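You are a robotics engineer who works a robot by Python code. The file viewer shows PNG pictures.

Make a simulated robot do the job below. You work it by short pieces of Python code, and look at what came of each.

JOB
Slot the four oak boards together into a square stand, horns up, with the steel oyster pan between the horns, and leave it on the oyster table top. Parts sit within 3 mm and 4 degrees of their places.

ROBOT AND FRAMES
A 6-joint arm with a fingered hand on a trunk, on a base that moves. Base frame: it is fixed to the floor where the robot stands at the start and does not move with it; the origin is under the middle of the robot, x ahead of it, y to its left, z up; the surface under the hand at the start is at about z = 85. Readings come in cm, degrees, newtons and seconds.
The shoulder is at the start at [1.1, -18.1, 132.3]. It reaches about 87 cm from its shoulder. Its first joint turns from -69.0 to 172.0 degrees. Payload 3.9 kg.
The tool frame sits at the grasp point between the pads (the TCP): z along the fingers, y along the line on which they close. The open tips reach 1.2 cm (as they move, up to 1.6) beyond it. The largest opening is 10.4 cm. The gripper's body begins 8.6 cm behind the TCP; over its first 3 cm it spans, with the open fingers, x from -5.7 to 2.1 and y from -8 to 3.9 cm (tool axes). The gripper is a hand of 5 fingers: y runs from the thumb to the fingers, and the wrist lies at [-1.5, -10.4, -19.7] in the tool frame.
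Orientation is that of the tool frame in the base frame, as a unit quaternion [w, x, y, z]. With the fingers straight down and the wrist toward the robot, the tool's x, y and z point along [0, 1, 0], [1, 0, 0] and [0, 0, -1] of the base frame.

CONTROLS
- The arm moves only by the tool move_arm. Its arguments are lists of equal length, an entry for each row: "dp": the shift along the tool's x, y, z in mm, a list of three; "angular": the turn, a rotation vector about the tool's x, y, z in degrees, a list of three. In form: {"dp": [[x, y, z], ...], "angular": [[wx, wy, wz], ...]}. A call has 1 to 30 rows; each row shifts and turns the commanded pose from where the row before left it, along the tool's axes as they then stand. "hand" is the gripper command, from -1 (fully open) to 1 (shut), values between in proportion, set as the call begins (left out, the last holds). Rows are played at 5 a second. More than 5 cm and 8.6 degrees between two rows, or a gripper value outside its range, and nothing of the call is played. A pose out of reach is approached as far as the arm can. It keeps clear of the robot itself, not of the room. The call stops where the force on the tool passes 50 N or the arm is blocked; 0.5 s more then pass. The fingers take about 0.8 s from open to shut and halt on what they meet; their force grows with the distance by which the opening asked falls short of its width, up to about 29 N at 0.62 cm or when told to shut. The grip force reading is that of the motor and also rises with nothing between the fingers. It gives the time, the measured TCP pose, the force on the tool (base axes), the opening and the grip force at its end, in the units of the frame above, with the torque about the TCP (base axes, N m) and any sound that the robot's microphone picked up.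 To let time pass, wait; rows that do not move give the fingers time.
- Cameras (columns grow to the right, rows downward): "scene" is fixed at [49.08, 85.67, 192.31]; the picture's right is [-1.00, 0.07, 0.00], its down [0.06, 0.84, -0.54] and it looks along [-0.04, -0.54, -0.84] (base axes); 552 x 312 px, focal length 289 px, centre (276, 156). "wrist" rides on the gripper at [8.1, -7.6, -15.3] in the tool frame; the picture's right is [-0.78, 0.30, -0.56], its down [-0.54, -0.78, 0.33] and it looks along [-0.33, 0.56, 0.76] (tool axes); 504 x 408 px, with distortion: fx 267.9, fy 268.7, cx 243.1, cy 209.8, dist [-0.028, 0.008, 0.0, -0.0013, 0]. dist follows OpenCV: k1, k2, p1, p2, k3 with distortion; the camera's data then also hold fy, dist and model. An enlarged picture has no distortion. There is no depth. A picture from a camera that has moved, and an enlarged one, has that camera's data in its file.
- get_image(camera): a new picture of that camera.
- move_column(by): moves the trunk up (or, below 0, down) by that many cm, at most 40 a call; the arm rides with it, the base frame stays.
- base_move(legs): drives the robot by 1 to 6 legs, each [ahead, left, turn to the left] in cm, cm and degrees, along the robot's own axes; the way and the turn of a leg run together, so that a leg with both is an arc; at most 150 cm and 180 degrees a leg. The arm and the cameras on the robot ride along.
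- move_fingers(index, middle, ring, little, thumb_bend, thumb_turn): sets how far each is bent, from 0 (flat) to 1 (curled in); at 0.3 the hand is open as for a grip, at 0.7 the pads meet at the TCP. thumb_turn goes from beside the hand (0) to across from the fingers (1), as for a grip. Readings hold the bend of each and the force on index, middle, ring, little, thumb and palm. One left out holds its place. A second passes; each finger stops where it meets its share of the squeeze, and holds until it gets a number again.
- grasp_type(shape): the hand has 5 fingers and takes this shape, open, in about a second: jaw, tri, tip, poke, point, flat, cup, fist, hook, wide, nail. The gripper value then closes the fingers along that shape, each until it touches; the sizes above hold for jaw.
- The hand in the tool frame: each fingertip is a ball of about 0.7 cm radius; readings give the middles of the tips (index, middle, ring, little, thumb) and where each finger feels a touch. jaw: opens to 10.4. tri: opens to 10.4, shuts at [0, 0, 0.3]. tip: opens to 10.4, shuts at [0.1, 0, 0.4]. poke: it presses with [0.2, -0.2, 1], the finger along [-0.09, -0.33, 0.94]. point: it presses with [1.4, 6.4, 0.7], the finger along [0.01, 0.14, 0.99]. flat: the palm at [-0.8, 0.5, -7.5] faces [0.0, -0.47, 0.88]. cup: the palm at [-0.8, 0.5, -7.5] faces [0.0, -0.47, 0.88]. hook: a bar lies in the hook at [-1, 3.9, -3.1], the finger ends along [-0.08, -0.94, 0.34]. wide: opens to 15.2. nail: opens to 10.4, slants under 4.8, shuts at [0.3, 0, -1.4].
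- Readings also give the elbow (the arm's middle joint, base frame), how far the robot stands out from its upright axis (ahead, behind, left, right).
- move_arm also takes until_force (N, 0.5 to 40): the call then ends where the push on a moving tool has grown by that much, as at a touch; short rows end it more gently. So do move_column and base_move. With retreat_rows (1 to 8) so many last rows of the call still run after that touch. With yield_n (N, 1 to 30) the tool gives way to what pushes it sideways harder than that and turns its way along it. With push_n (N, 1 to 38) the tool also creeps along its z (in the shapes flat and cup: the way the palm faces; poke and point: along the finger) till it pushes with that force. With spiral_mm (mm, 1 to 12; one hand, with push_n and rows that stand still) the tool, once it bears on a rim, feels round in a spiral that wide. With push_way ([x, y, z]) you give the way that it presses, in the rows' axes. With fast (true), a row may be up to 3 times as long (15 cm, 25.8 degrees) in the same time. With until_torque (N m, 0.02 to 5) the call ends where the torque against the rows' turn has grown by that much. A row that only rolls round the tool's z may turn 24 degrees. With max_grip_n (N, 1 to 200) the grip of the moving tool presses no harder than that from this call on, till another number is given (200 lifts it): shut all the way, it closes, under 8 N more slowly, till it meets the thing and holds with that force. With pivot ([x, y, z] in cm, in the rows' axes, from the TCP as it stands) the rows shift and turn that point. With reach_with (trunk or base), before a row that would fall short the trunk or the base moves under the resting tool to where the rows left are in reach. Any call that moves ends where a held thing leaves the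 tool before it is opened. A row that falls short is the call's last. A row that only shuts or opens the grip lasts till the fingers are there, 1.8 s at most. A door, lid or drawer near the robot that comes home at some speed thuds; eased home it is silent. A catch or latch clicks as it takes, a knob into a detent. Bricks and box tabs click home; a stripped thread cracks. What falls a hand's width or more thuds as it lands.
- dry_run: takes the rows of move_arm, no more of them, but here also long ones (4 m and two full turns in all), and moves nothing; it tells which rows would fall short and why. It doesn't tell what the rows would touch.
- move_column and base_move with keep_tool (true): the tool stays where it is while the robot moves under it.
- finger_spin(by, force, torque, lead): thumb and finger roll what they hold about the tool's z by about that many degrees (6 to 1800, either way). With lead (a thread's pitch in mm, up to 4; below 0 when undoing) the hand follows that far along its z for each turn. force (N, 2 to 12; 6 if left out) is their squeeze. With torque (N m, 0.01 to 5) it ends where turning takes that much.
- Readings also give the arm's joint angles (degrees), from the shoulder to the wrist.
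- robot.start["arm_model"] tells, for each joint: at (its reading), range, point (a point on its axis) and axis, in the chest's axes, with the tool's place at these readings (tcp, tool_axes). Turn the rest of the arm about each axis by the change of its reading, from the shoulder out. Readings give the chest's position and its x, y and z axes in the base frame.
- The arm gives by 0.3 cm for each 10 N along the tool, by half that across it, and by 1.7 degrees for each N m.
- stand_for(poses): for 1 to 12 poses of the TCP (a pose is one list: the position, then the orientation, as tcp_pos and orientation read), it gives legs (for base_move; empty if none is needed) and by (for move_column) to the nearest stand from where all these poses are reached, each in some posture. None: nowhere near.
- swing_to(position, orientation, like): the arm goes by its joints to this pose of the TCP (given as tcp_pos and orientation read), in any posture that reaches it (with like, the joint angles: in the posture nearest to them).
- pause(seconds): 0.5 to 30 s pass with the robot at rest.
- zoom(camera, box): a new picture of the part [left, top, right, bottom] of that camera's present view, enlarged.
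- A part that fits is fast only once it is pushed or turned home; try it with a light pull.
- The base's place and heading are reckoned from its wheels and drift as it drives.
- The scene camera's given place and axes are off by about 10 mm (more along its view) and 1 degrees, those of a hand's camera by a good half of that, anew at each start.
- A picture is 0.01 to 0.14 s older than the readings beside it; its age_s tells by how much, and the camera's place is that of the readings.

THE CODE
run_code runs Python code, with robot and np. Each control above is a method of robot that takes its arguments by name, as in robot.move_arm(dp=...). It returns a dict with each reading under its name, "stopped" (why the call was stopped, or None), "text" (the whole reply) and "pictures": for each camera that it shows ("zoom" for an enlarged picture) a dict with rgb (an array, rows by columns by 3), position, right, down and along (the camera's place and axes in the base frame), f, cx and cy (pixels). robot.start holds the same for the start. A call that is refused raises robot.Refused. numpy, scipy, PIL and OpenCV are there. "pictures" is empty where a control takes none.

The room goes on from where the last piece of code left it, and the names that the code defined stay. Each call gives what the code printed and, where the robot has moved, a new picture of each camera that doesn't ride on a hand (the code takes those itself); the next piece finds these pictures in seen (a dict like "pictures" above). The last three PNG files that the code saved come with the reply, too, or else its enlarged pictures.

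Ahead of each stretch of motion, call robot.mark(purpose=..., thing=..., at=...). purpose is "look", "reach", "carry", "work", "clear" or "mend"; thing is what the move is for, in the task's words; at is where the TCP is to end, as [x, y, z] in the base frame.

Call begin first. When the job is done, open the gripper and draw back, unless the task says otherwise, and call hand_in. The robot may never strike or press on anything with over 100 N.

Request:
begin()

```text
The code runs in /workdir/runs/start0.
t: 0.0
tcp_pos: [47.82, -31.57, 106.55]
orientation: [-0.001, 0.707, 0.707, 0.001]
ft_force: [-0.2, -0.7, 0.9]
torque: [-0.02, 0.01, 0.01]
finger_gap: 10.36
grasp_force: 0.1
shape: jaw
bend: [0.3, 0.3, 0.3, 0.3, 0.3, 0.97]
finger forces: [0.1, 0.1, 0.0, 0.0, 0.0, 0.0]
fingertips: [[0.56, 5.78, 0.3], [-1.09, 5.88, 0.39], [-2.83, 5.91, 0.02], [-4.29, 5.67, -1.88], [-0.01, -5.98, 0.21]]
joint angles: [-38.3, 127.7, 0.0, 121.0, 28.3, -24.8, 102.4]
elbow: [15.97, -44.31, 146.31]
trunk travel left (down, up): [-42.5, 3.2]
robot x, y, heading: [0.14, -0.03, -0.1]
stands out: [55.5, 28.4, 28.4, 52.8]
chest position: [-2.7, -0.45, 132.15]
chest axes: [[1.0, 0.0, -0.0042], [0.0, 1.0, 0.0034], [0.0042, -0.0034, 1.0]]
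at 0 s; pictures: scene
```

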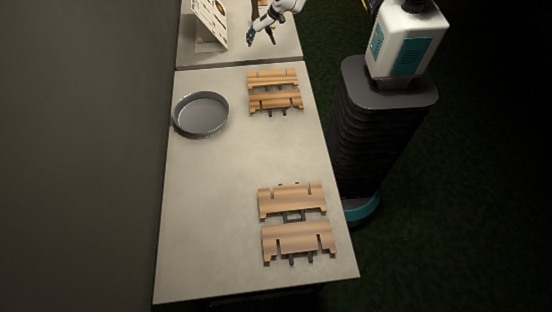

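```python
from PIL import Image
import json
print({k:v for k,v in robot.start.items() if k not in('pictures','text')})
def save(p,name):
    Image.fromarray(np.asarray(p['rgb']).astype(np.uint8)).save(name)
def info(p):
    return {k:(v if k!='rgb' else v.shape) for k,v in p.items()}
z1=robot.zoom(camera='scene',box=[240,170,350,280]); 
print(z1['text']);
z1=z1['pictures']['zoom']; print(info(z1)); save(z1,'z1.png')
z2=robot.zoom(camera='scene',box=[230,50,320,130])['pictures']['zoom']; save(z2,'z2.png')
w=robot.get_image(camera='wrist')['pictures']['wrist']; save(w,'w.png'); print(info(w))
```

```text
{'stopped': None, 't': 0.0, 'tcp_pos': [47.82, -31.57, 106.55], 'orientation': [-0.001, 0.707, 0.707, 0.001], 'ft_force': [-0.2, -0.7, 0.9], 'torque': [-0.02, 0.01, 0.01], 'finger_gap': 10.36, 'grasp_force': 0.1, 'shape': 'jaw', 'bend': [0.3, 0.3, 0.3, 0.3, 0.3, 0.97], 'finger forces': [0.1, 0.1, 0.0, 0.0, 0.0, 0.0], 'fingertips': [[0.56, 5.78, 0.3], [-1.09, 5.88, 0.39], [-2.83, 5.91, 0.02], [-4.29, 5.67, -1.88], [-0.01, -5.98, 0.21]], 'joint angles': [-38.3, 127.7, 0.0, 121.0, 28.3, -24.8, 102.4], 'elbow': [15.97, -44.31, 146.31], 'trunk travel left (down, up)': [-42.5, 3.2], 'robot x, y, heading': [0.14, -0.03, -0.1], 'stands out': [55.5, 28.4, 28.4, 52.8], 'chest position': [-2.7, -0.45, 132.15], 'chest axes': [[1.0, 0.0, -0.0042], [0.0, 1.0, 0.0034], [0.0042, -0.0034, 1.0]], 'arm_model': {'at': [-38.31, 127.66, 0.0, 121.05, 28.27, -24.82, 102.43], 'range': [[-66.0, 170.0], [-23.0, 147.0], [0.0, 0.0], [2.0, 144.0], [-164.0, 164.0], [-115.0, 115.0], [-172.0, 172.0]], 'point': [[3.9, -10.71, 0.14], [3.9, -17.68, 0.17], [7.66, -25.52, 4.96], [18.77, -43.83, 14.28], [25.58, -41.92, 7.0], [40.22, -32.21, -5.42], [43.55, -32.23, -9.79]], 'axis': [[0.0, -1.0, 0.0034], [-0.7851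, 0.0021, 0.6194], [0.0, 0.0, 0.0], [0.4903, 0.6131, 0.6194], [0.4774, 0.4056, -0.7795], [0.7772, 0.2189, 0.59], [0.6054, -0.0043, -0.7959]], 'slides': [False, False, False, False, False, False, False], 'tcp': [50.75, -30.81, -25.1], 'tool_axes': [[-0.0004, 1.0, -0.0057], [1.0, 0.0004, 0.0045], [0.0045, -0.0057, -1.0]]}}
2.84 times; it has an f, cx and cy of its own
{'position': array([ 49.08,  85.67, 192.31]), 'right': array([-0.9978,  0.0656,  0.    ]), 'down': array([ 0.0553,  0.8407, -0.5386]), 'along': array([-0.0353, -0.5375, -0.8425]), 'f': 821.0, 'cx': 222.1, 'cy': -39.7, 'age_s': 0.029, 'rgb': (312, 552, 3)}
{'position': array([ 40.26, -23.5 , 121.83]), 'right': array([ 0.2959, -0.7772,  0.5554]), 'down': array([-0.7773, -0.5339, -0.3329]), 'along': array([ 0.5552, -0.3332, -0.762 ]), 'f': 267.9, 'cx': 243.1, 'cy': 209.8, 'fy': 268.7, 'dist': array([-0.028 ,  0.008 ,  0.    , -0.0013,  0.    ]), 'model': 'radial', 'age_s': 0.046, 'rgb': (408, 504, 3)}
at 0 s; pictures: z1.png, z2.png, w.png
```

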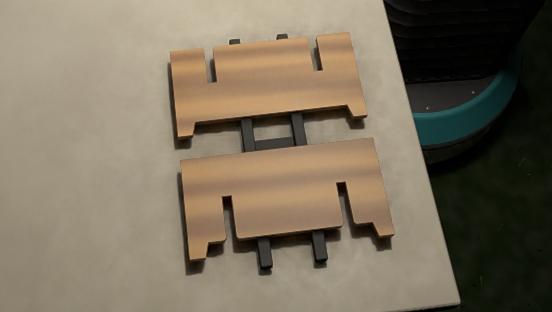

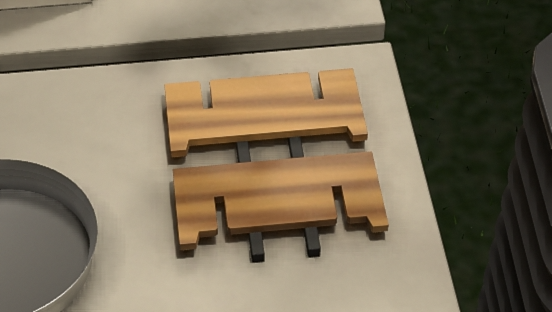

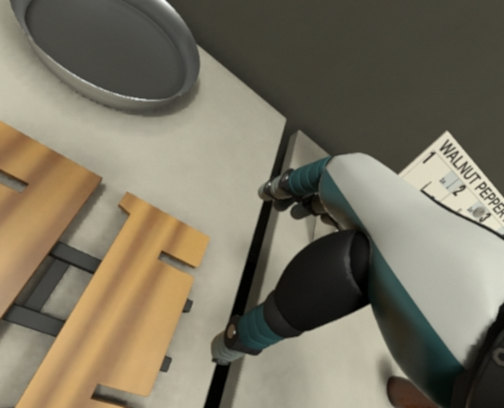

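```python
def zoom(box,name=None,cam='scene'):
    p=robot.zoom(camera=cam,box=box)['pictures']['zoom']
    if name: 
        im=Image.fromarray(np.asarray(p['rgb']).astype(np.uint8)); im=im.resize((im.width*2,im.height*2),Image.BICUBIC); im.save(name)
    return p
za=zoom([248,175,340,227],'za.png')
zb=zoom([252,216,344,268],'zb.png')
zc=zoom([230,62,322,120],'zc.png')
for z in (za,zb,zc): print(info(z))
```

```text
{'position': array([ 49.08,  85.67, 192.31]), 'right': array([-0.9978,  0.0656,  0.    ]), 'down': array([ 0.0553,  0.8407, -0.5386]), 'along': array([-0.0353, -0.5375, -0.8425]), 'f': 1736.7, 'cx': 168.0, 'cy': -114.0, 'age_s': 0.029, 'rgb': (312, 552, 3)}
{'position': array([ 49.08,  85.67, 192.31]), 'right': array([-0.9978,  0.0656,  0.    ]), 'down': array([ 0.0553,  0.8407, -0.5386]), 'along': array([-0.0353, -0.5375, -0.8425]), 'f': 1736.7, 'cx': 144.0, 'cy': -360.0, 'age_s': 0.029, 'rgb': (312, 552, 3)}
{'position': array([ 49.08,  85.67, 192.31]), 'right': array([-0.9978,  0.0656,  0.    ]), 'down': array([ 0.0553,  0.8407, -0.5386]), 'along': array([-0.0353, -0.5375, -0.8425]), 'f': 1557.0, 'cx': 276.0, 'cy': 505.7, 'age_s': 0.029, 'rgb': (312, 552, 3)}
at 0 s; pictures: za.png, zb.png, zc.png
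```

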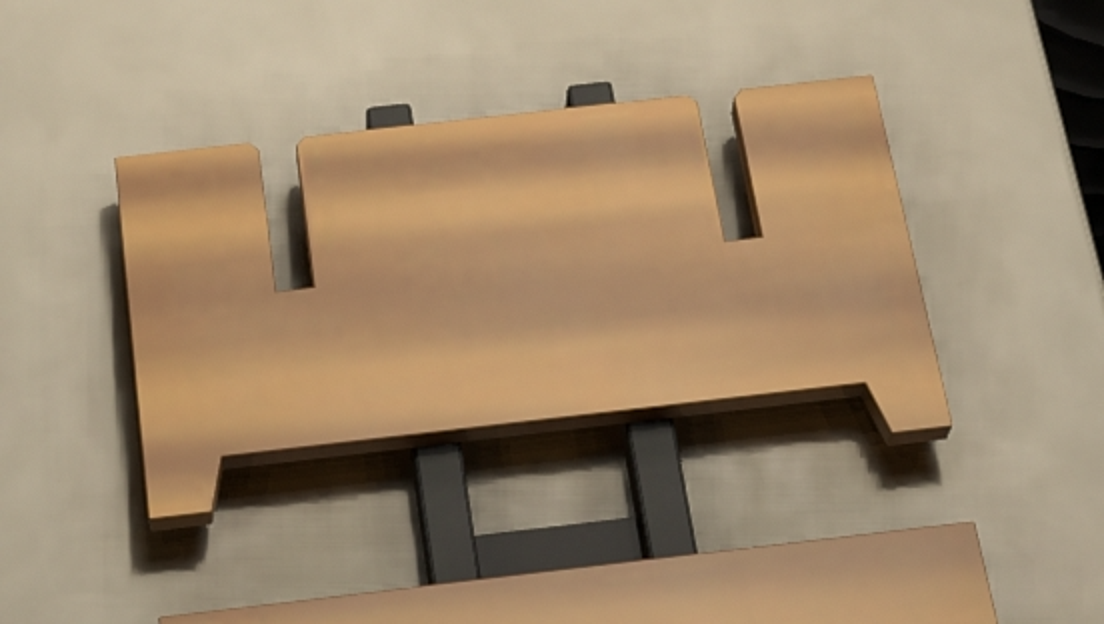

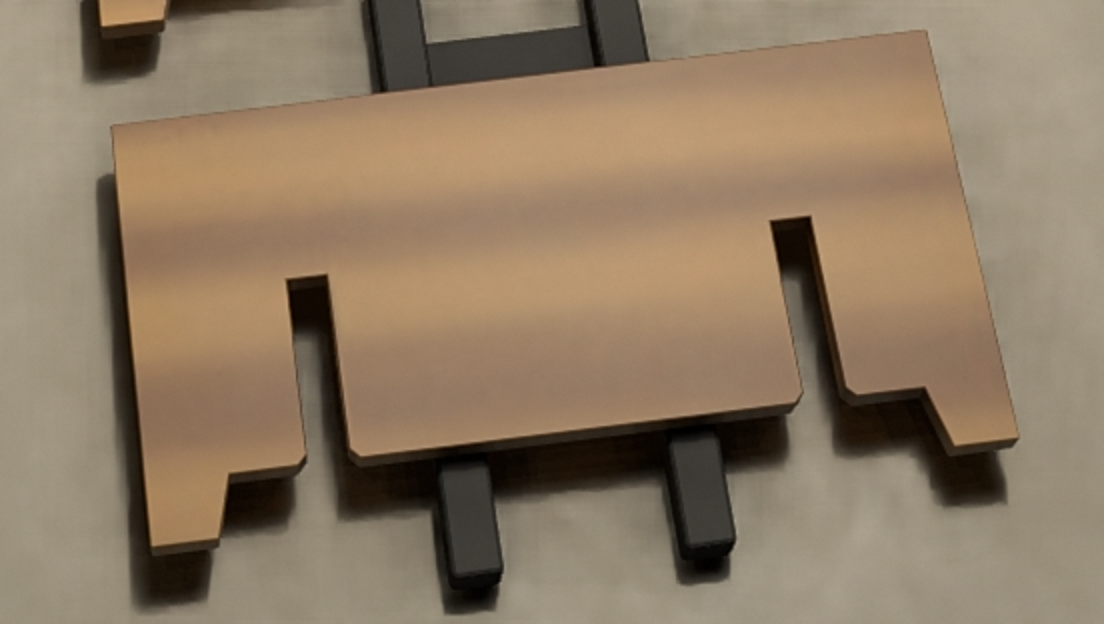

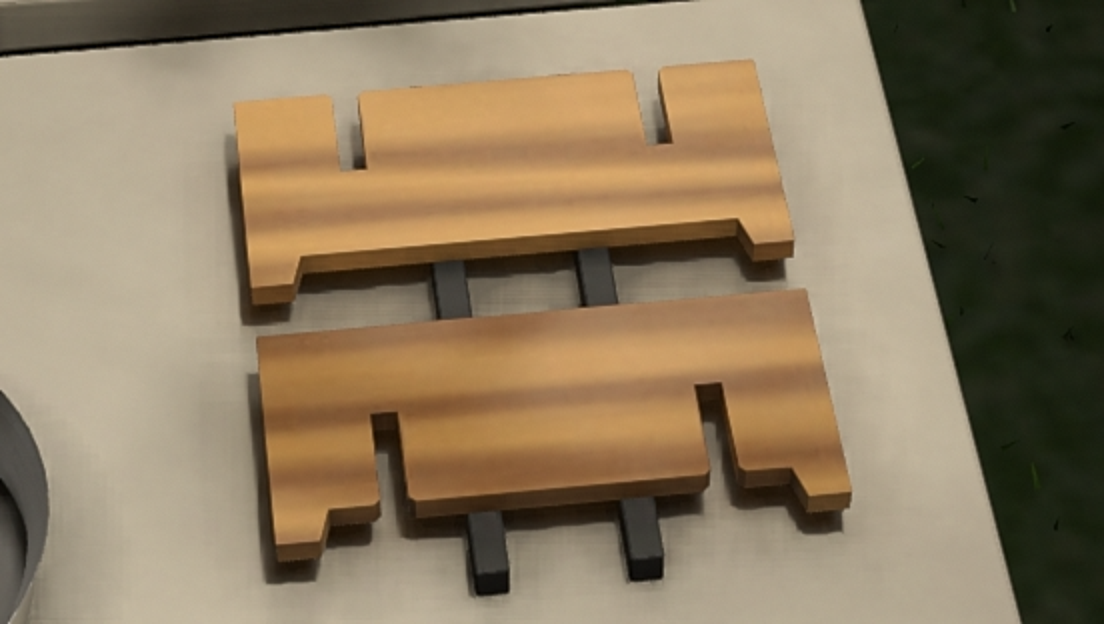

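```python
import cv2
from scipy.spatial.transform import Rotation as Rot
def ray(p,u,v):
    if 'dist' in p and p.get('dist') is not None:
        K=np.array([[p['f'],0,p['cx']],[0,p.get('fy',p['f']),p['cy']],[0,0,1]])
        x,y=cv2.undistortPoints(np.array([[[u,v]]],float),K,np.array(p['dist'],float))[0,0]
    else:
        x=(u-p['cx'])/p['f']; y=(v-p['cy'])/p['f']
    d=np.array(p['along'])+x*np.array(p['right'])+y*np.array(p['down'])
    return np.array(p['position'],float),d/np.linalg.norm(d)
def onz(p,u,v,z):
    o,d=ray(p,u,v); return o+d*(z-o[2])/d[2]
def proj(p,X):
    X=np.atleast_2d(X)-np.array(p['position'])
    c=np.stack([X@p['right'],X@p['down'],X@p['along']],1)
    x=c[:,0]/c[:,2]; y=c[:,1]/c[:,2]
    if 'dist' in p and p.get('dist') is not None:
        k1,k2,p1,p2,k3=p['dist']; r2=x*x+y*y; s=1+k1*r2+k2*r2**2+k3*r2**3
        x,y=x*s+2*p1*x*y+p2*(r2+2*x*x), y*s+p1*(r2+2*y*y)+2*p2*x*y
    return np.stack([p['f']*x+p['cx'],p.get('fy',p['f'])*y+p['cy']],1)
def tri(*rs):
    A=np.zeros((3,3));b=np.zeros(3)
    for o,d in rs:
        M=np.eye(3)-np.outer(d,d);A+=M;b+=M@o
    X=np.linalg.solve(A,b)
    return X,[np.linalg.norm((np.eye(3)-np.outer(d,d))@(X-o)) for o,d in rs]
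np.set_printoptions(precision=2,suppress=True,linewidth=160)
Z=88.5
A1=[(115,158),(253,143),(276,292),(314,287),(303,138),(693,97),(725,241),(762,237),(740,90),(873,76),(951,426),(891,432),(865,382),(222,457),(211,512),(149,518)]
B1=[(111,126),(927,30),(1018,438),(953,446),(925,387),(855,394),(811,216),(770,220),(795,402),(357,456),(327,274),(286,279),(299,464),(229,473),(218,538),(152,546)]
A2=[(234,103),(330,96),(342,170),(366,168),(362,92),(630,70),(647,144),(672,142),(663,67),(753,60),(794,241),(755,244),(738,218),(302,257),(293,285),(252,289)]
B2=[(257,338),(806,289),(851,492),(809,496),(792,468),(744,471),(721,382),(695,384),(705,476),(414,501),(397,411),(371,414),(375,505),(329,510),(321,542),(276,546)]
for n,pp,z in(('A1',A1,za),('B1',B1,zb),('A2',A2,zc),('B2',B2,zc)):
    P=np.array([onz(z,u/2,v/2,Z) for u,v in pp]); print(n); print(P[:,:2].T)
print(tri(ray(zc,252/2,289/2),ray(w,118,205)))
print(tri(ray(zc,234/2,103/2),ray(w,209,237)))
print(tri(ray(zc,257/2,338/2),ray(w,102,177)))
print(tri(ray(zc,342/2,170/2),ray(w,162,251)))
zp=zoom([160,82,250,146],'zp.png')
zs=zoom([150,0,340,107],'zs.png')
zw=zoom([0,100,260,400],'zw.png','wrist')
```

```text
A1
[[53.03 48.44 47.98 46.74 46.77 33.65 33.25 32.02 32.05 27.53 26.91 28.84 29.41 49.99 50.42 52.36]
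 [34.1  33.85 39.25 39.16 33.78 33.11 38.41 38.35 32.95 32.72 45.24 45.32 43.59 44.76 46.55 46.62]]
B1
[[52.17 26.68 26.07 28.   28.54 30.63 31.14 32.4  32.42 45.39 45.88 47.12 47.1  49.14 49.56 51.47]
 [49.84 48.44 60.94 61.05 59.31 59.38 54.02 54.06 59.49 60.19 54.82 54.89 60.3  60.43 62.22 62.32]]
A2
[[ 56.72  52.05  51.62  50.47  50.49  37.32  36.92  35.7   35.68  31.23  30.56  32.41  33.04  53.66  54.12  56.02]
 [-33.9  -34.09 -28.88 -28.94 -34.28 -34.99 -29.71 -29.77 -35.1  -35.32 -22.7  -22.62 -24.4  -23.16 -21.36 -21.22]]
B2
[[ 55.84  30.34  29.73  31.61  32.18  34.33  34.84  36.03  36.09  49.06  49.6   50.78  50.79  52.82  53.22  55.19]
 [-18.07 -19.53  -6.94  -6.82  -8.52  -8.48 -13.93 -13.88  -8.3   -7.68 -13.11 -13.    -7.56  -7.4   -5.57  -5.46]]
(array([ 55.58, -22.27,  87.1 ]), [np.float64(0.5902266442183648), np.float64(0.5902266442183516)])
(array([ 56.98, -34.51,  88.22]), [np.float64(0.2960523734723413), np.float64(0.29605237347233226)])
(array([ 56.21, -18.63,  88.21]), [np.float64(0.39075401311641683), np.float64(0.3907540131164217)])
(array([ 51.88, -29.57,  88.06]), [np.float64(0.2823111590158611), np.float64(0.2823111590158589)])
at 0 s; pictures: zp.png, zs.png, zw.png
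```

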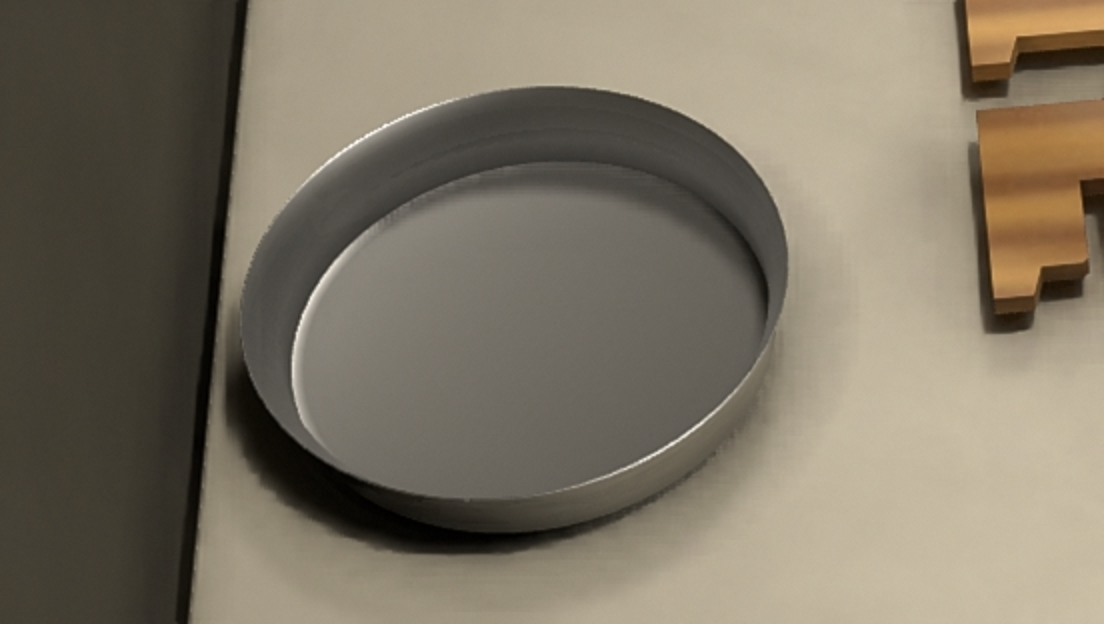

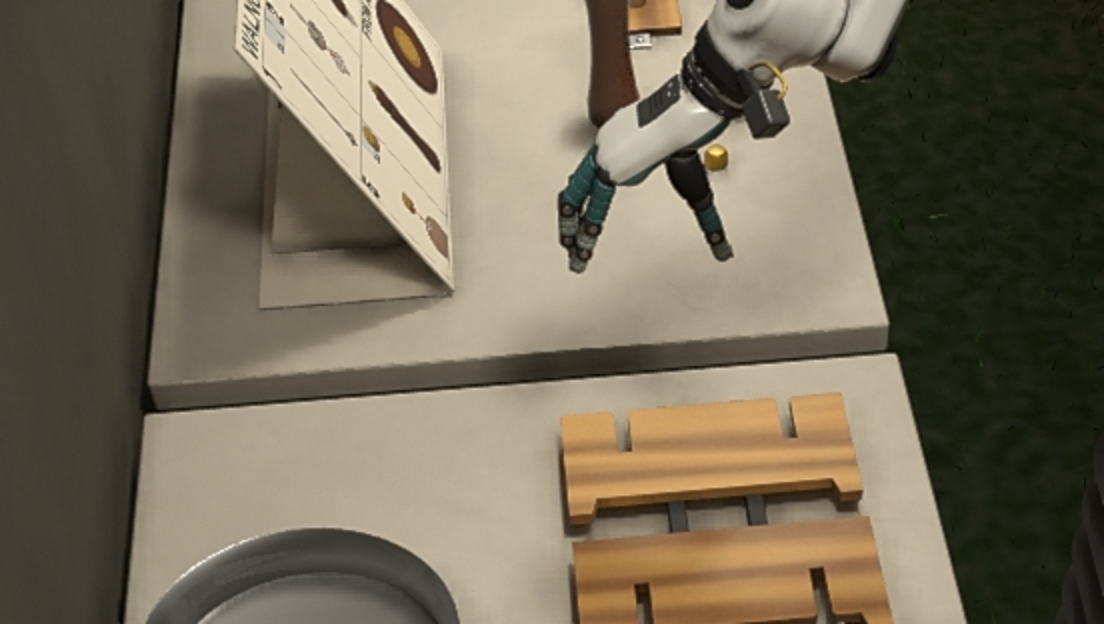

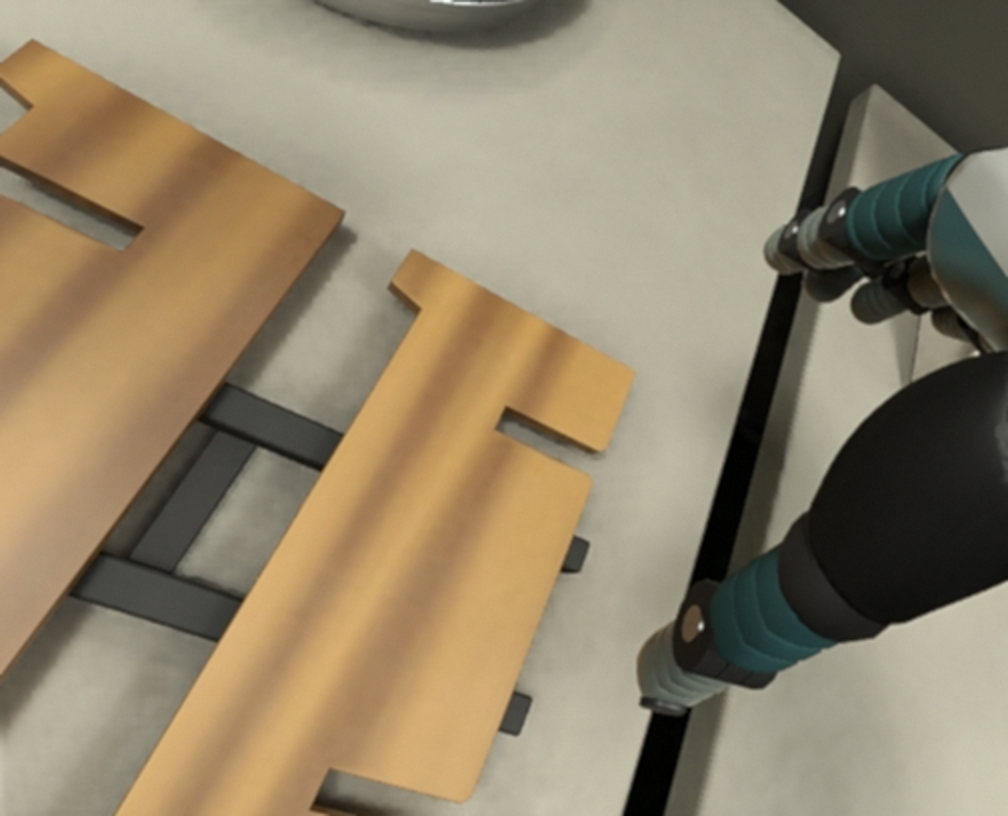

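```python
zh=zoom([225,2,317,54],'zh.png')
zr=zoom([0,220,130,350],'zr.png','wrist')
zf=zoom([190,120,400,380],'zf.png','wrist')
sc=robot.get_image(camera='scene')['pictures']['scene']
for uv in [(360,277),(304,61),(175,70),(153,304)]:
    print(uv,onz(sc,*uv,85))
# table corner triangulation
print(tri(ray(zs,146/2,414/2),ray(zw,838/2,54/2)))
print(info(zh),info(zr),info(zf))
```

```text
(360, 277) [18.75 68.89 85.  ]
(304, 61) [ 24.9  -44.44  85.  ]
(175, 70) [ 95.7  -41.73  85.  ]
(153, 304) [89.11 72.67 85.  ]
(array([ 95.63, -40.85,  85.52]), [np.float64(0.516938587470064), np.float64(0.5169385874700685)])
{'position': array([ 49.08,  85.67, 192.31]), 'right': array([-1.  ,  0.07,  0.  ]), 'down': array([ 0.06,  0.84, -0.54]), 'along': array([-0.04, -0.54, -0.84]), 'f': 1736.7, 'cx': 306.0, 'cy': 924.0, 'age_s': 0.029, 'rgb': (312, 552, 3)} {'position': array([ 40.26, -23.5 , 121.83]), 'right': array([ 0.3 , -0.78,  0.56]), 'down': array([-0.78, -0.53, -0.33]), 'along': array([ 0.56, -0.33, -0.76]), 'f': 826.7, 'cx': 808.7, 'cy': -31.5, 'age_s': 0.046, 'rgb': (408, 504, 3)} {'position': array([ 40.26, -23.5 , 121.83]), 'right': array([ 0.3 , -0.78,  0.56]), 'down': array([-0.78, -0.53, -0.33]), 'along': array([ 0.56, -0.33, -0.76]), 'f': 414.9, 'cx': 169.4, 'cy': 140.4, 'age_s': 0.046, 'rgb': (408, 504, 3)}
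at 0 s; pictures: zh.png, zr.png, zf.png
```

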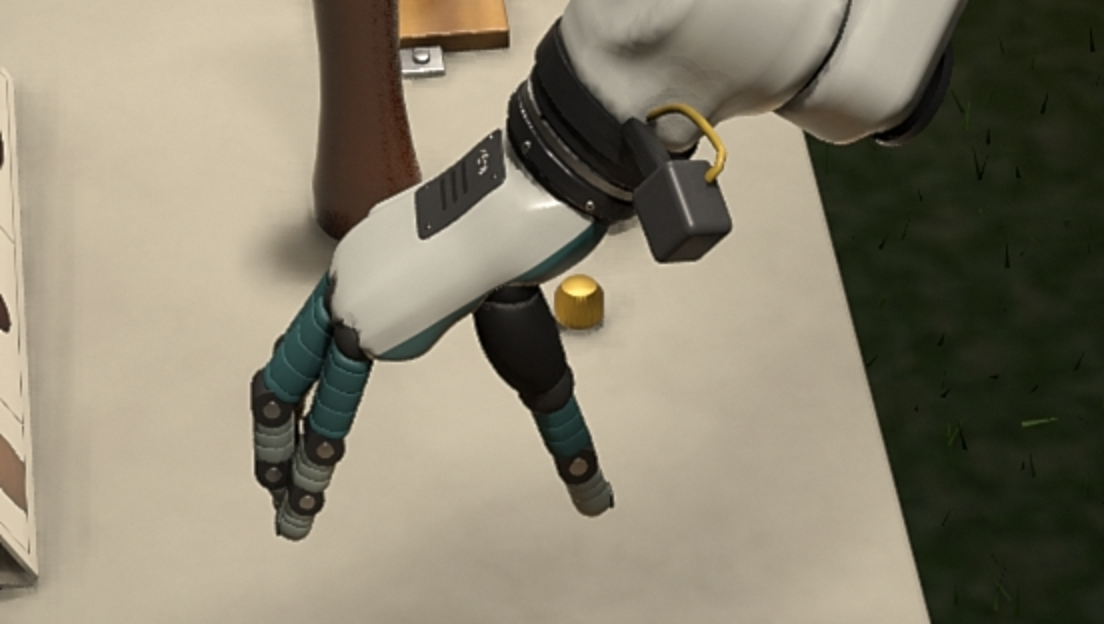

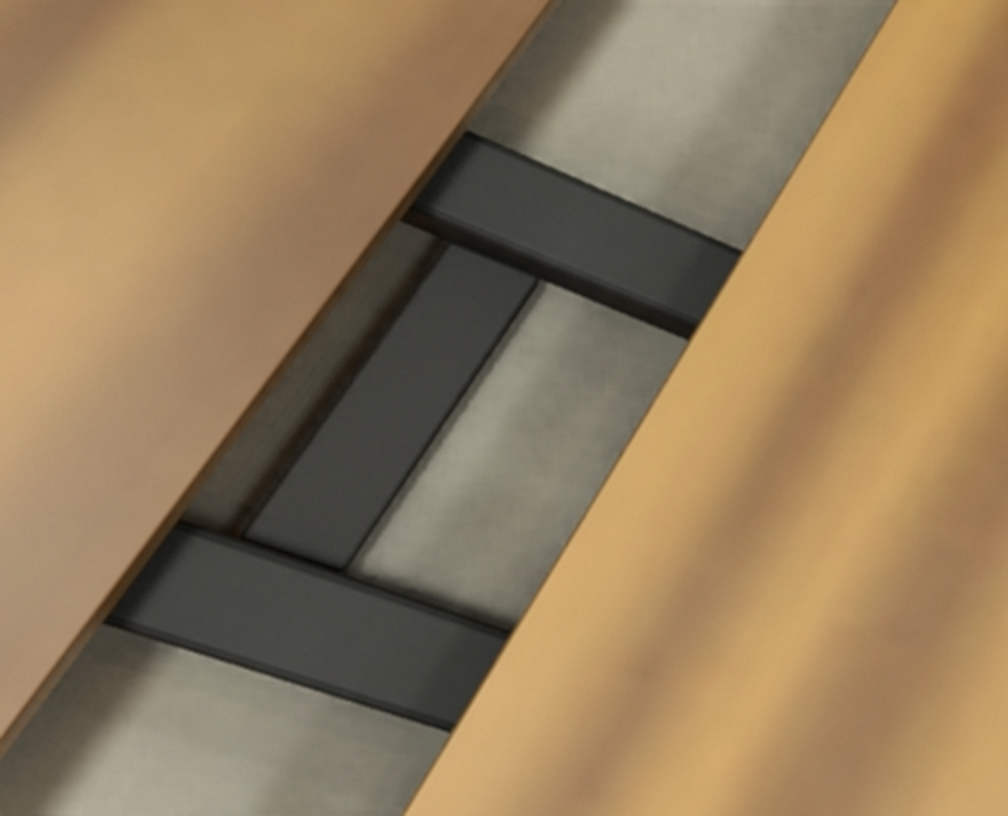

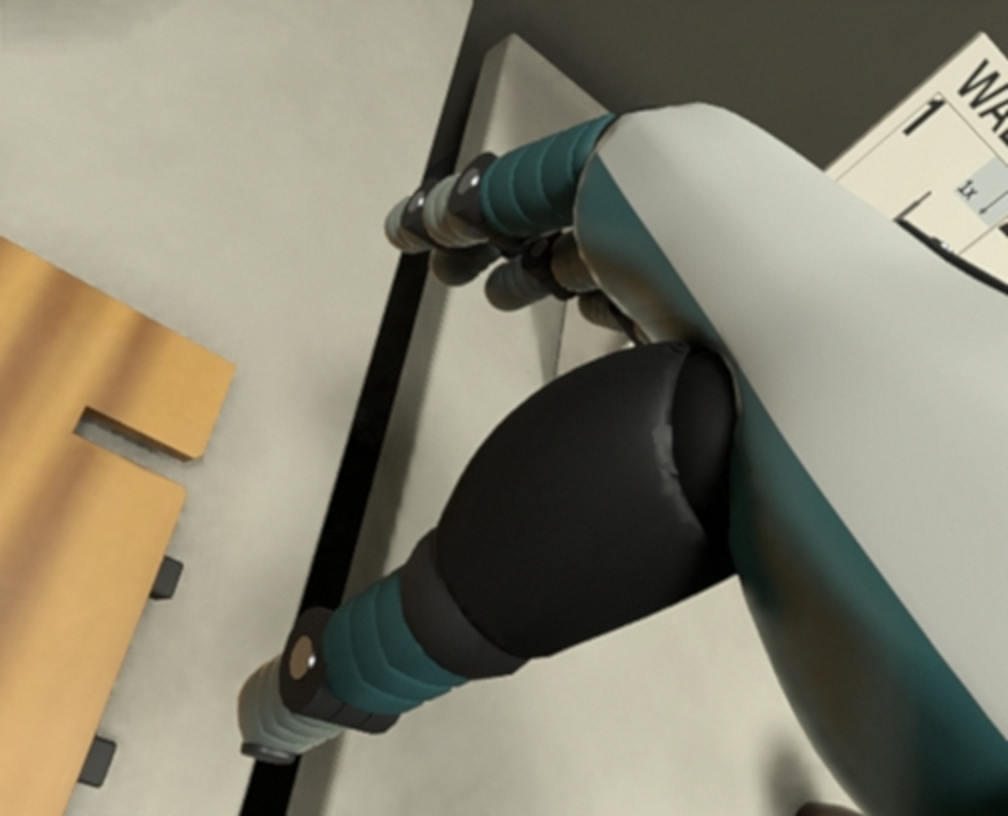

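```python
def RT(r):
    q=r['orientation']; return Rot.from_quat([q[1],q[2],q[3],q[0]]).as_matrix(),np.array(r['tcp_pos'],float)
R0,t0=RT(robot.start)
for n,a,b in [('iPIP',(325,450),(472,182)),('iDIP',(306,502),(419,203)),('itip',(293,523),(407,225)),('tIP',(578,467),(302,657)),('ttip',(591,495),(272,712))]:
    X,e=tri(ray(zh,a[0]/2,a[1]/2),ray(zf,b[0]/2,b[1]/2)); print(n,R0.T@(X-t0),np.array(e))
def onplane(p,u,v,P0,n):
    o,d=ray(p,u,v); return o+d*((P0-o)@n)/(d@n)
# with tool x known
for n,a,x in [('iMCP',(346,338),1.4),('iPIP',(325,450),1.6),('iDIP',(306,502),1.4),('itip',(293,523),0.56),('mPIP',(271,410),-0.2),('mDIP',(273,474),-0.3),('tIP',(578,467),0.8),('ttip',(591,495),0),('tMCP',(548,392),0),('tbase',(512,300),0)]:
    print(n,R0.T@(onplane(zh,a[0]/2,a[1]/2,t0+R0[:,0]*x,R0[:,0])-t0))
print(proj(zh,t0+R0@np.array([0.56,5.78,0.3]))*2,proj(zh,t0+R0@np.array([0,-5.98,0.21]))*2)
print(proj(zf,t0+R0@np.array([0.56,5.78,0.3]))*2,proj(zf,t0+R0@np.array([0,-5.98,0.21]))*2)
zq=zoom([250,95,310,125],'zq.png')
zq2=zoom([272,240,332,272],'zq2.png')
print(info(zq),info(zq2))
```

```text
iPIP [ 1.25  4.66 -3.77] [0.33 0.33]
iDIP [ 0.99  5.58 -1.34] [0.33 0.33]
itip [0.29 6.16 0.14] [0.28 0.28]
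tIP [ 0.28 -4.96 -1.61] [0.17 0.17]
ttip [-0.69 -5.59  0.42] [0.08 0.08]
iMCP [ 1.4   3.44 -8.13]
iPIP [ 1.6   4.53 -3.64]
iDIP [ 1.4   5.42 -1.27]
itip [0.56 6.02 0.25]
mPIP [-0.2   6.5  -4.19]
mDIP [-0.3   6.65 -1.35]
tIP [ 0.8  -5.08 -1.89]
ttip [ 0.   -5.62 -0.04]
tMCP [-0.   -4.02 -4.61]
tbase [ 0.   -2.75 -8.47]
[[299.17 523.78]] [[600.05 500.12]]
[[381.9  236.07]] [[238.16 725.51]]
{'position': array([ 49.08,  85.67, 192.31]), 'right': array([-1.  ,  0.07,  0.  ]), 'down': array([ 0.06,  0.84, -0.54]), 'along': array([-0.04, -0.54, -0.84]), 'f': 2662.9, 'cx': 239.2, 'cy': 579.2, 'age_s': 0.029, 'rgb': (312, 552, 3)} {'position': array([ 49.08,  85.67, 192.31]), 'right': array([-1.  ,  0.07,  0.  ]), 'down': array([ 0.06,  0.84, -0.54]), 'along': array([-0.04, -0.54, -0.84]), 'f': 2662.9, 'cx': 36.8, 'cy': -764.0, 'age_s': 0.029, 'rgb': (312, 552, 3)}
at 0 s; pictures: zq.png, zq2.png
```

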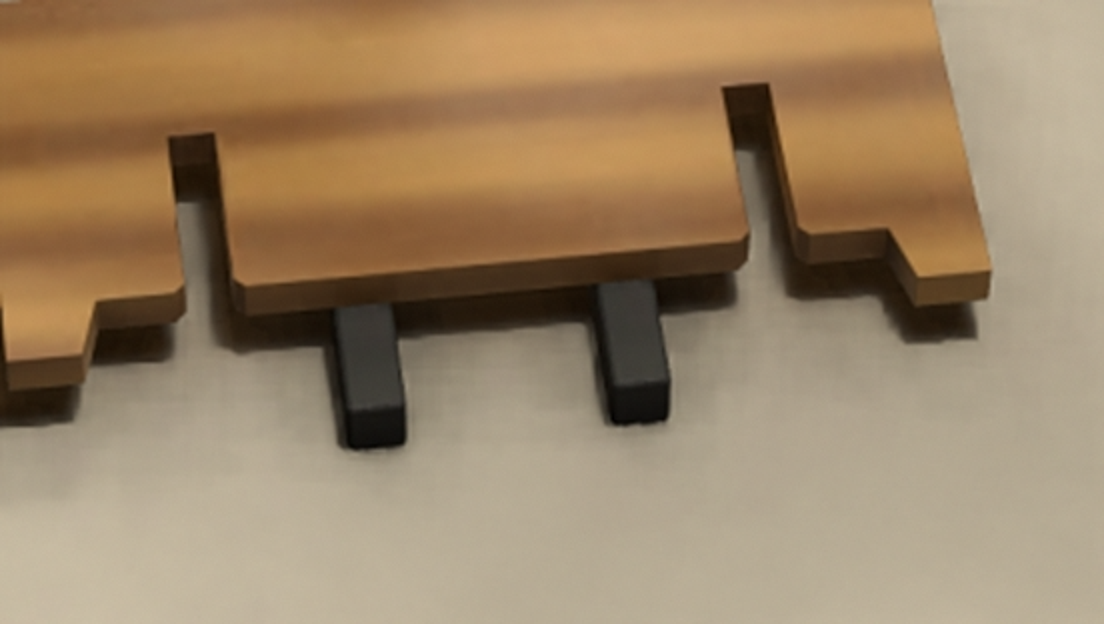

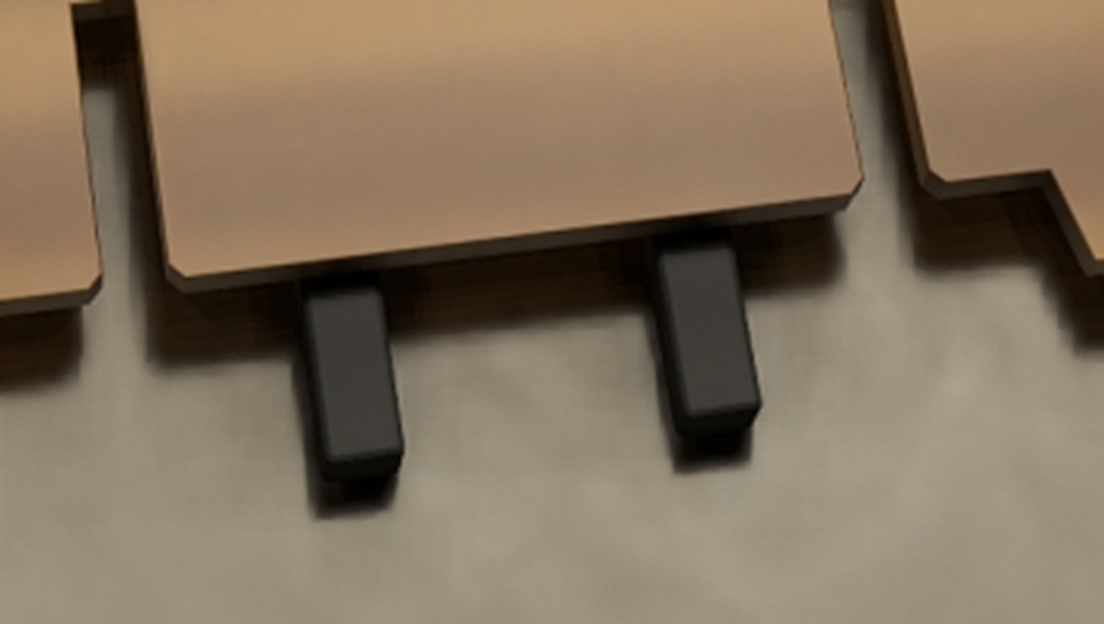

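```python
from scipy.optimize import least_squares
AM=robot.start['arm_model']
at=np.array(AM['at']);PT=np.array(AM['point']);AX=np.array(AM['axis']);RNG=np.array(AM['range'])
def fk(q,links=False):
    R=np.eye(3);t=np.zeros(3);pts=[]
    for i in range(7):
        pts.append(R@PT[i]+t)
        if i==2: continue
        Ri=Rot.from_rotvec(AX[i]/np.linalg.norm(AX[i])*np.radians(q[i]-at[i])).as_matrix()
        t=t+R@(PT[i]-Ri@PT[i]);R=R@Ri
    Rt=R@np.array(AM['tool_axes']).T;p=R@np.array(AM['tcp'])+t
    return (Rt,p,np.array(pts)) if links else (Rt,p)
IDX=[0,1,3,4,5,6]
def ik(Rw,pw,chest,q0,Rc=np.eye(3)):
    Rd=Rc.T@Rw;pd=Rc.T@(pw-chest)
    def f(x):
        q=np.zeros(7);q[IDX]=x;R,p=fk(q)
        return np.r_[p-pd,20*Rot.from_matrix(R@Rd.T).as_rotvec()]
    x0=np.clip(np.array(q0)[IDX],RNG[IDX,0]+.1,RNG[IDX,1]-.1)
    s=least_squares(f,x0,bounds=(RNG[IDX,0],RNG[IDX,1]))
    q=np.zeros(7);q[IDX]=s.x
    return q,np.linalg.norm(s.fun)
def Rz(a): return Rot.from_euler('z',a,degrees=True).as_matrix()
def Rx(a): return Rot.from_euler('x',a,degrees=True).as_matrix()
def Ry(a): return Rot.from_euler('y',a,degrees=True).as_matrix()
RD=np.array([[0,1,0],[1,0,0],[0,0,-1.]]).T
def Rtool(yaw,tilt=90):  # yaw 0: tool y=+X ; tilt: angle of tool z below horizontal (leaning toward -tool y side)
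    return Rz(yaw)@RD@Rx(90-tilt)
print(Rtool(93,50))
poses={}
for n,(x,y) in dict(B2=(42.7,-8.5),B1=(38.9,59.5),A1=(39.7,44),A2=(43.3,-24)).items():
    poses[n+'s']=(Rtool(93,50),np.array([x,y-1,87.]))
    poses[n+'e']=(Rtool(93,90),np.array([x,y-11.4,97.]))
poses['pB_x']=(Rtool(93),np.array([50,7,95.]));poses['pB_x2']=(Rtool(93),np.array([50,22,95.]))
poses['pA_y']=(Rtool(3),np.array([43,14,107.]));poses['pA_y2']=(Rtool(3),np.array([57,14,95.]))
poses['pan']=(Rtool(3),np.array([66,-6,87.]))
for bx,by,dz in [(-3,35,0),(-3,35,-10),(-8,40,-8),(-3,45,-8)]:
    print('base',bx,by,dz)
    ch=np.array([-2.7+bx,-0.45+by,132.15+dz])
    for n,(R,p) in poses.items():
        q,e=ik(R,p,ch,at); print('  ',n,q.round(0),round(e,2), 'elbow',(fk(q,True)[2][3]+ch).round(0))
```

```text
[[-1.   -0.04  0.03]
 [-0.05  0.76 -0.64]
 [ 0.   -0.64 -0.77]]
base -3 35 0
   B2s [-66. 145.   0. 101.  97. -11. -46.] 5.2 elbow [ 24.  -2. 141.]
   B2e [-66. 120.   0.  58.   2.  64.  33.] 6.44 elbow [ 15. -12. 137.]
   B1s [-65. 147.   0. 137. -52. -42. 102.] 41.52 elbow [ 25.  -1. 141.]
   B1e [-55. 147.   0. 132.  69.  42. -11.] 26.16 elbow [ 23.  -1. 146.]
   A1s [-64. 147.   0. 131. -43. -33.  95.] 29.68 elbow [ 24.  -1. 142.]
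   A1e [-56. 147.   0. 122.  59.  36.   3.] 13.86 elbow [ 23.  -1. 145.]
   A2s [-66. 131.   0.  88. 110. -15. -75.] 7.93 elbow [ 19.  -8. 139.]
   A2e [-66. 114.   0.  47.  -1.  62.  26.] 13.08 elbow [ 11. -13. 135.]
   pB_x [-66. 147.   0.  84.  29.  41.  34.] 4.91 elbow [ 25.  -1. 141.]
   pB_x2 [-64. 147.   0. 100.  51.  42.  13.] 11.47 elbow [ 24.  -1. 142.]
   pA_y [-41. 147.   0. 127.  11. -27. 135.] 0.0 elbow [ 19.  -1. 151.]
   pA_y2 [-62. 147.   0. 100. -28. -26. 172.] 9.66 elbow [ 24.  -1. 143.]
   pan [-66. 147.   0.  80.  17.  -5. 129.] 15.79 elbow [ 25.  -1. 141.]
base -3 35 -10
   B2s [-57. 147.   0. 102. 118. -20. -64.] 2.46 elbow [ 23.  -1. 135.]
   B2e [-66. 124.   0.  43.   4.  84.  37.] 3.35 elbow [ 16. -10. 127.]
   B1s [-43. 147.   0. 137.  52.  26.  10.] 40.51 elbow [ 19.  -1. 141.]
   B1e [-41. 147.   0. 137.  64.  39.   3.] 24.03 elbow [ 19.  -1. 141.]
   A1s [-51. 147.   0. 138. -35. -27.  91.] 27.35 elbow [ 22.  -1. 138.]
   A1e [-42. 147.   0. 127.  50.  33.  19.] 11.59 elbow [ 19.  -1. 141.]
   A2s [ -66.  140.    0.   69.  152.  -37. -110.] 2.43 elbow [ 23.  -4. 130.]
   A2e [-66. 117.   0.  33.  -0.  79.  29.] 10.76 elbow [ 13. -13. 126.]
   pB_x [-64. 147.   0.  72.  22.  62.  45.] 1.42 elbow [ 24.  -1. 132.]
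   pB_x2 [-52. 147.   0. 103.  41.  41.  27.] 9.22 elbow [ 22.  -1. 137.]
   pA_y [-23. 147.   0. 133.  39. -21. 111.] 0.43 elbow [ 12.  -1. 147.]
   pA_y2 [-50. 147.   0. 102. -24. -15. 171.] 7.21 elbow [ 21.  -1. 138.]
   pan [-66. 147.   0.  75.  66.   9.  80.] 8.26 elbow [ 25.  -1. 131.]
base -8 40 -8
   B2s [-64. 147.   0.  90. 122. -17. -71.] 4.77 elbow [ 19.   4. 134.]
   B2e [-66. 124.   0.  43.   5.  74.  35.] 8.26 elbow [ 11.  -6. 129.]
   B1s [-54. 147.   0. 137. -47. -36. 101.] 37.46 elbow [ 17.   4. 138.]
   B1e [-45. 147.   0. 128.  61.  40.   6.] 22.05 elbow [ 15.   4. 142.]
   A1s [-52. 147.   0. 131. -32. -23.  88.] 26.07 elbow [ 17.   4. 139.]
   A1e [-47. 147.   0. 116.  46.  36.  22.] 10.33 elbow [ 16.   4. 141.]
   A2s [ -66.  138.    0.   69.  148.  -29. -110.] 7.74 elbow [ 17.  -0. 132.]
   A2e [-66. 117.   0.  36.   2.  67.  27.] 15.75 elbow [  8.  -8. 128.]
   pB_x [-66. 147.   0.  65.  22.  59.  45.] 4.5 elbow [ 20.   4. 133.]
   pB_x2 [-59. 147.   0.  90.  41.  47.  28.] 9.45 elbow [ 19.   4. 136.]
   pA_y [-31. 145.   0. 121.  45. -15. 101.] 0.0 elbow [ 10.   3. 146.]
   pA_y2 [-55. 147.   0.  92. -25. -14. 172.] 8.47 elbow [ 18.   4. 138.]
   pan [-66. 147.   0.  74.  85.   8.  61.] 13.61 elbow [ 20.   4. 133.]
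base -3 45 -8
   B2s [ -66.  144.    0.   78.  150.  -31. -101.] 1.69 elbow [ 24.   8. 133.]
   B2e [-66. 118.   0.  39.   0.  79.  31.] 8.18 elbow [ 14.  -2. 128.]
   B1s [-55. 147.   0. 139. -42. -33.  96.] 31.67 elbow [ 23.   9. 138.]
   B1e [-44. 147.   0. 130.  57.  35.  10.] 16.08 elbow [ 20.   9. 142.]
   A1s [-52. 147.   0. 132. -20. -16.  77.] 20.26 elbow [ 22.   9. 139.]
   A1e [-47. 147.   0. 117.  36.  31.  31.] 4.44 elbow [ 21.   9. 141.]
   A2s [ -66.  132.    0.   66.  146.  -31. -116.] 6.87 elbow [ 19.   2. 131.]
   A2e [-66. 113.   0.  32.  -2.  69.  24.] 16.31 elbow [ 11.  -4. 127.]
   pB_x [-66. 140.   0.  63.  15.  65.  43.] 2.83 elbow [ 22.   5. 132.]
   pB_x2 [-61. 147.   0.  85.  29.  50.  38.] 3.89 elbow [ 24.   9. 135.]
   pA_y [-20. 124.   0. 129.  58. -31.  74.] 0.0 elbow [  7.  -1. 141.]
   pA_y2 [-56. 147.   0.  89.  -5.  -3. 150.] 2.63 elbow [ 23.   9. 137.]
   pan [-66. 145.   0.  75. 108.   8.  36.] 11.09 elbow [ 24.   8. 133.]
at 0 s; pictures: none, as the robot has not moved
```

```python
import matplotlib; matplotlib.use('Agg'); import matplotlib.pyplot as plt
def rotm(ax,a):
    return Rot.from_rotvec(np.outer(np.radians(a),ax/np.linalg.norm(ax))).as_matrix()
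N=300000; rs=np.random.RandomState(0)
Q=np.stack([rs.uniform(*RNG[i],N) for i in (0,1,3)],1)
W=np.tile(PT[5],(N,1))
for k,i in ((2,3),(1,1),(0,0)):
    W=np.einsum('nij,nj->ni',rotm(AX[i],Q[:,k]-at[i]),W-PT[i])+PT[i]
fig,axs=plt.subplots(2,3,figsize=(16,11))
for ax,z in zip(axs.flat,(-30,-22,-15,-8,0,8)):
    m=abs(W[:,2]-z)<1.5
    ax.scatter(W[m,0],W[m,1],c=Q[m,1],s=3);ax.set_title(str(z));ax.set_aspect('equal');ax.grid();ax.set_xlim(-10,70);ax.set_ylim(-80,40)
plt.tight_layout();plt.savefig('ws.png',dpi=70)
print(fk(at,True)[2], np.array(AM['tool_axes'])@(PT[5]-AM['tcp']))
```

```text
Traceback (most recent call last):
  File "code7", line 2, in <module>
    import matplotlib; matplotlib.use('Agg'); import matplotlib.pyplot as plt
    ^^^^^^^^^^^^^^^^^
ModuleNotFoundError: No module named 'matplotlib'
at 0 s; pictures: none, as the robot has not moved
```

```python
def rotm(ax,a):
    return Rot.from_rotvec(np.outer(np.radians(a),ax/np.linalg.norm(ax))).as_matrix()
N=600000; rs=np.random.RandomState(0)
Q=np.stack([rs.uniform(*RNG[i],N) for i in (0,1,3)],1)
W=np.tile(PT[5],(N,1))
for k,i in ((2,3),(1,1),(0,0)):
    W=np.einsum('nij,nj->ni',rotm(AX[i],Q[:,k]-at[i]),W-PT[i])+PT[i]
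tiles=[]
for z in (-30,-22,-15,-8,0,8):
    m=abs(W[:,2]-z)<1.5
    im=np.full((440,320,3),255,np.uint8)
    for x in range(-10,71,10): cv2.line(im,((x+10)*4,0),((x+10)*4,440),(200,200,200)); cv2.putText(im,str(x),((x+10)*4,435),0,.4,(0,0,0))
    for y in range(-80,31,10): cv2.line(im,(0,(30-y)*4),(320,(30-y)*4),(200,200,200)); cv2.putText(im,str(y),(0,(30-y)*4),0,.4,(0,0,0))
    for p,q in zip(W[m],Q[m]):
        c=int((q[1]+23)/170*255); cv2.circle(im,(int((p[0]+10)*4),int((30-p[1])*4)),1,(c,0,255-c),-1)
    cv2.putText(im,'z %d'%z,(250,20),0,.6,(0,0,0)); tiles.append(im)
Image.fromarray(np.vstack([np.hstack(tiles[:3]),np.hstack(tiles[3:])])).save('ws.png')
print(fk(at,True)[2], np.array(AM['tool_axes'])@(PT[5]-AM['tcp']))
```

```text
[[  3.9  -10.71   0.14]
 [  3.9  -17.68   0.17]
 [  7.66 -25.52   4.96]
 [ 18.77 -43.83  14.28]
 [ 25.58 -41.92   7.  ]
 [ 40.22 -32.21  -5.42]
 [ 43.55 -32.23  -9.79]] [ -1.51 -10.44 -19.72]
at 0 s; pictures: ws.png
```

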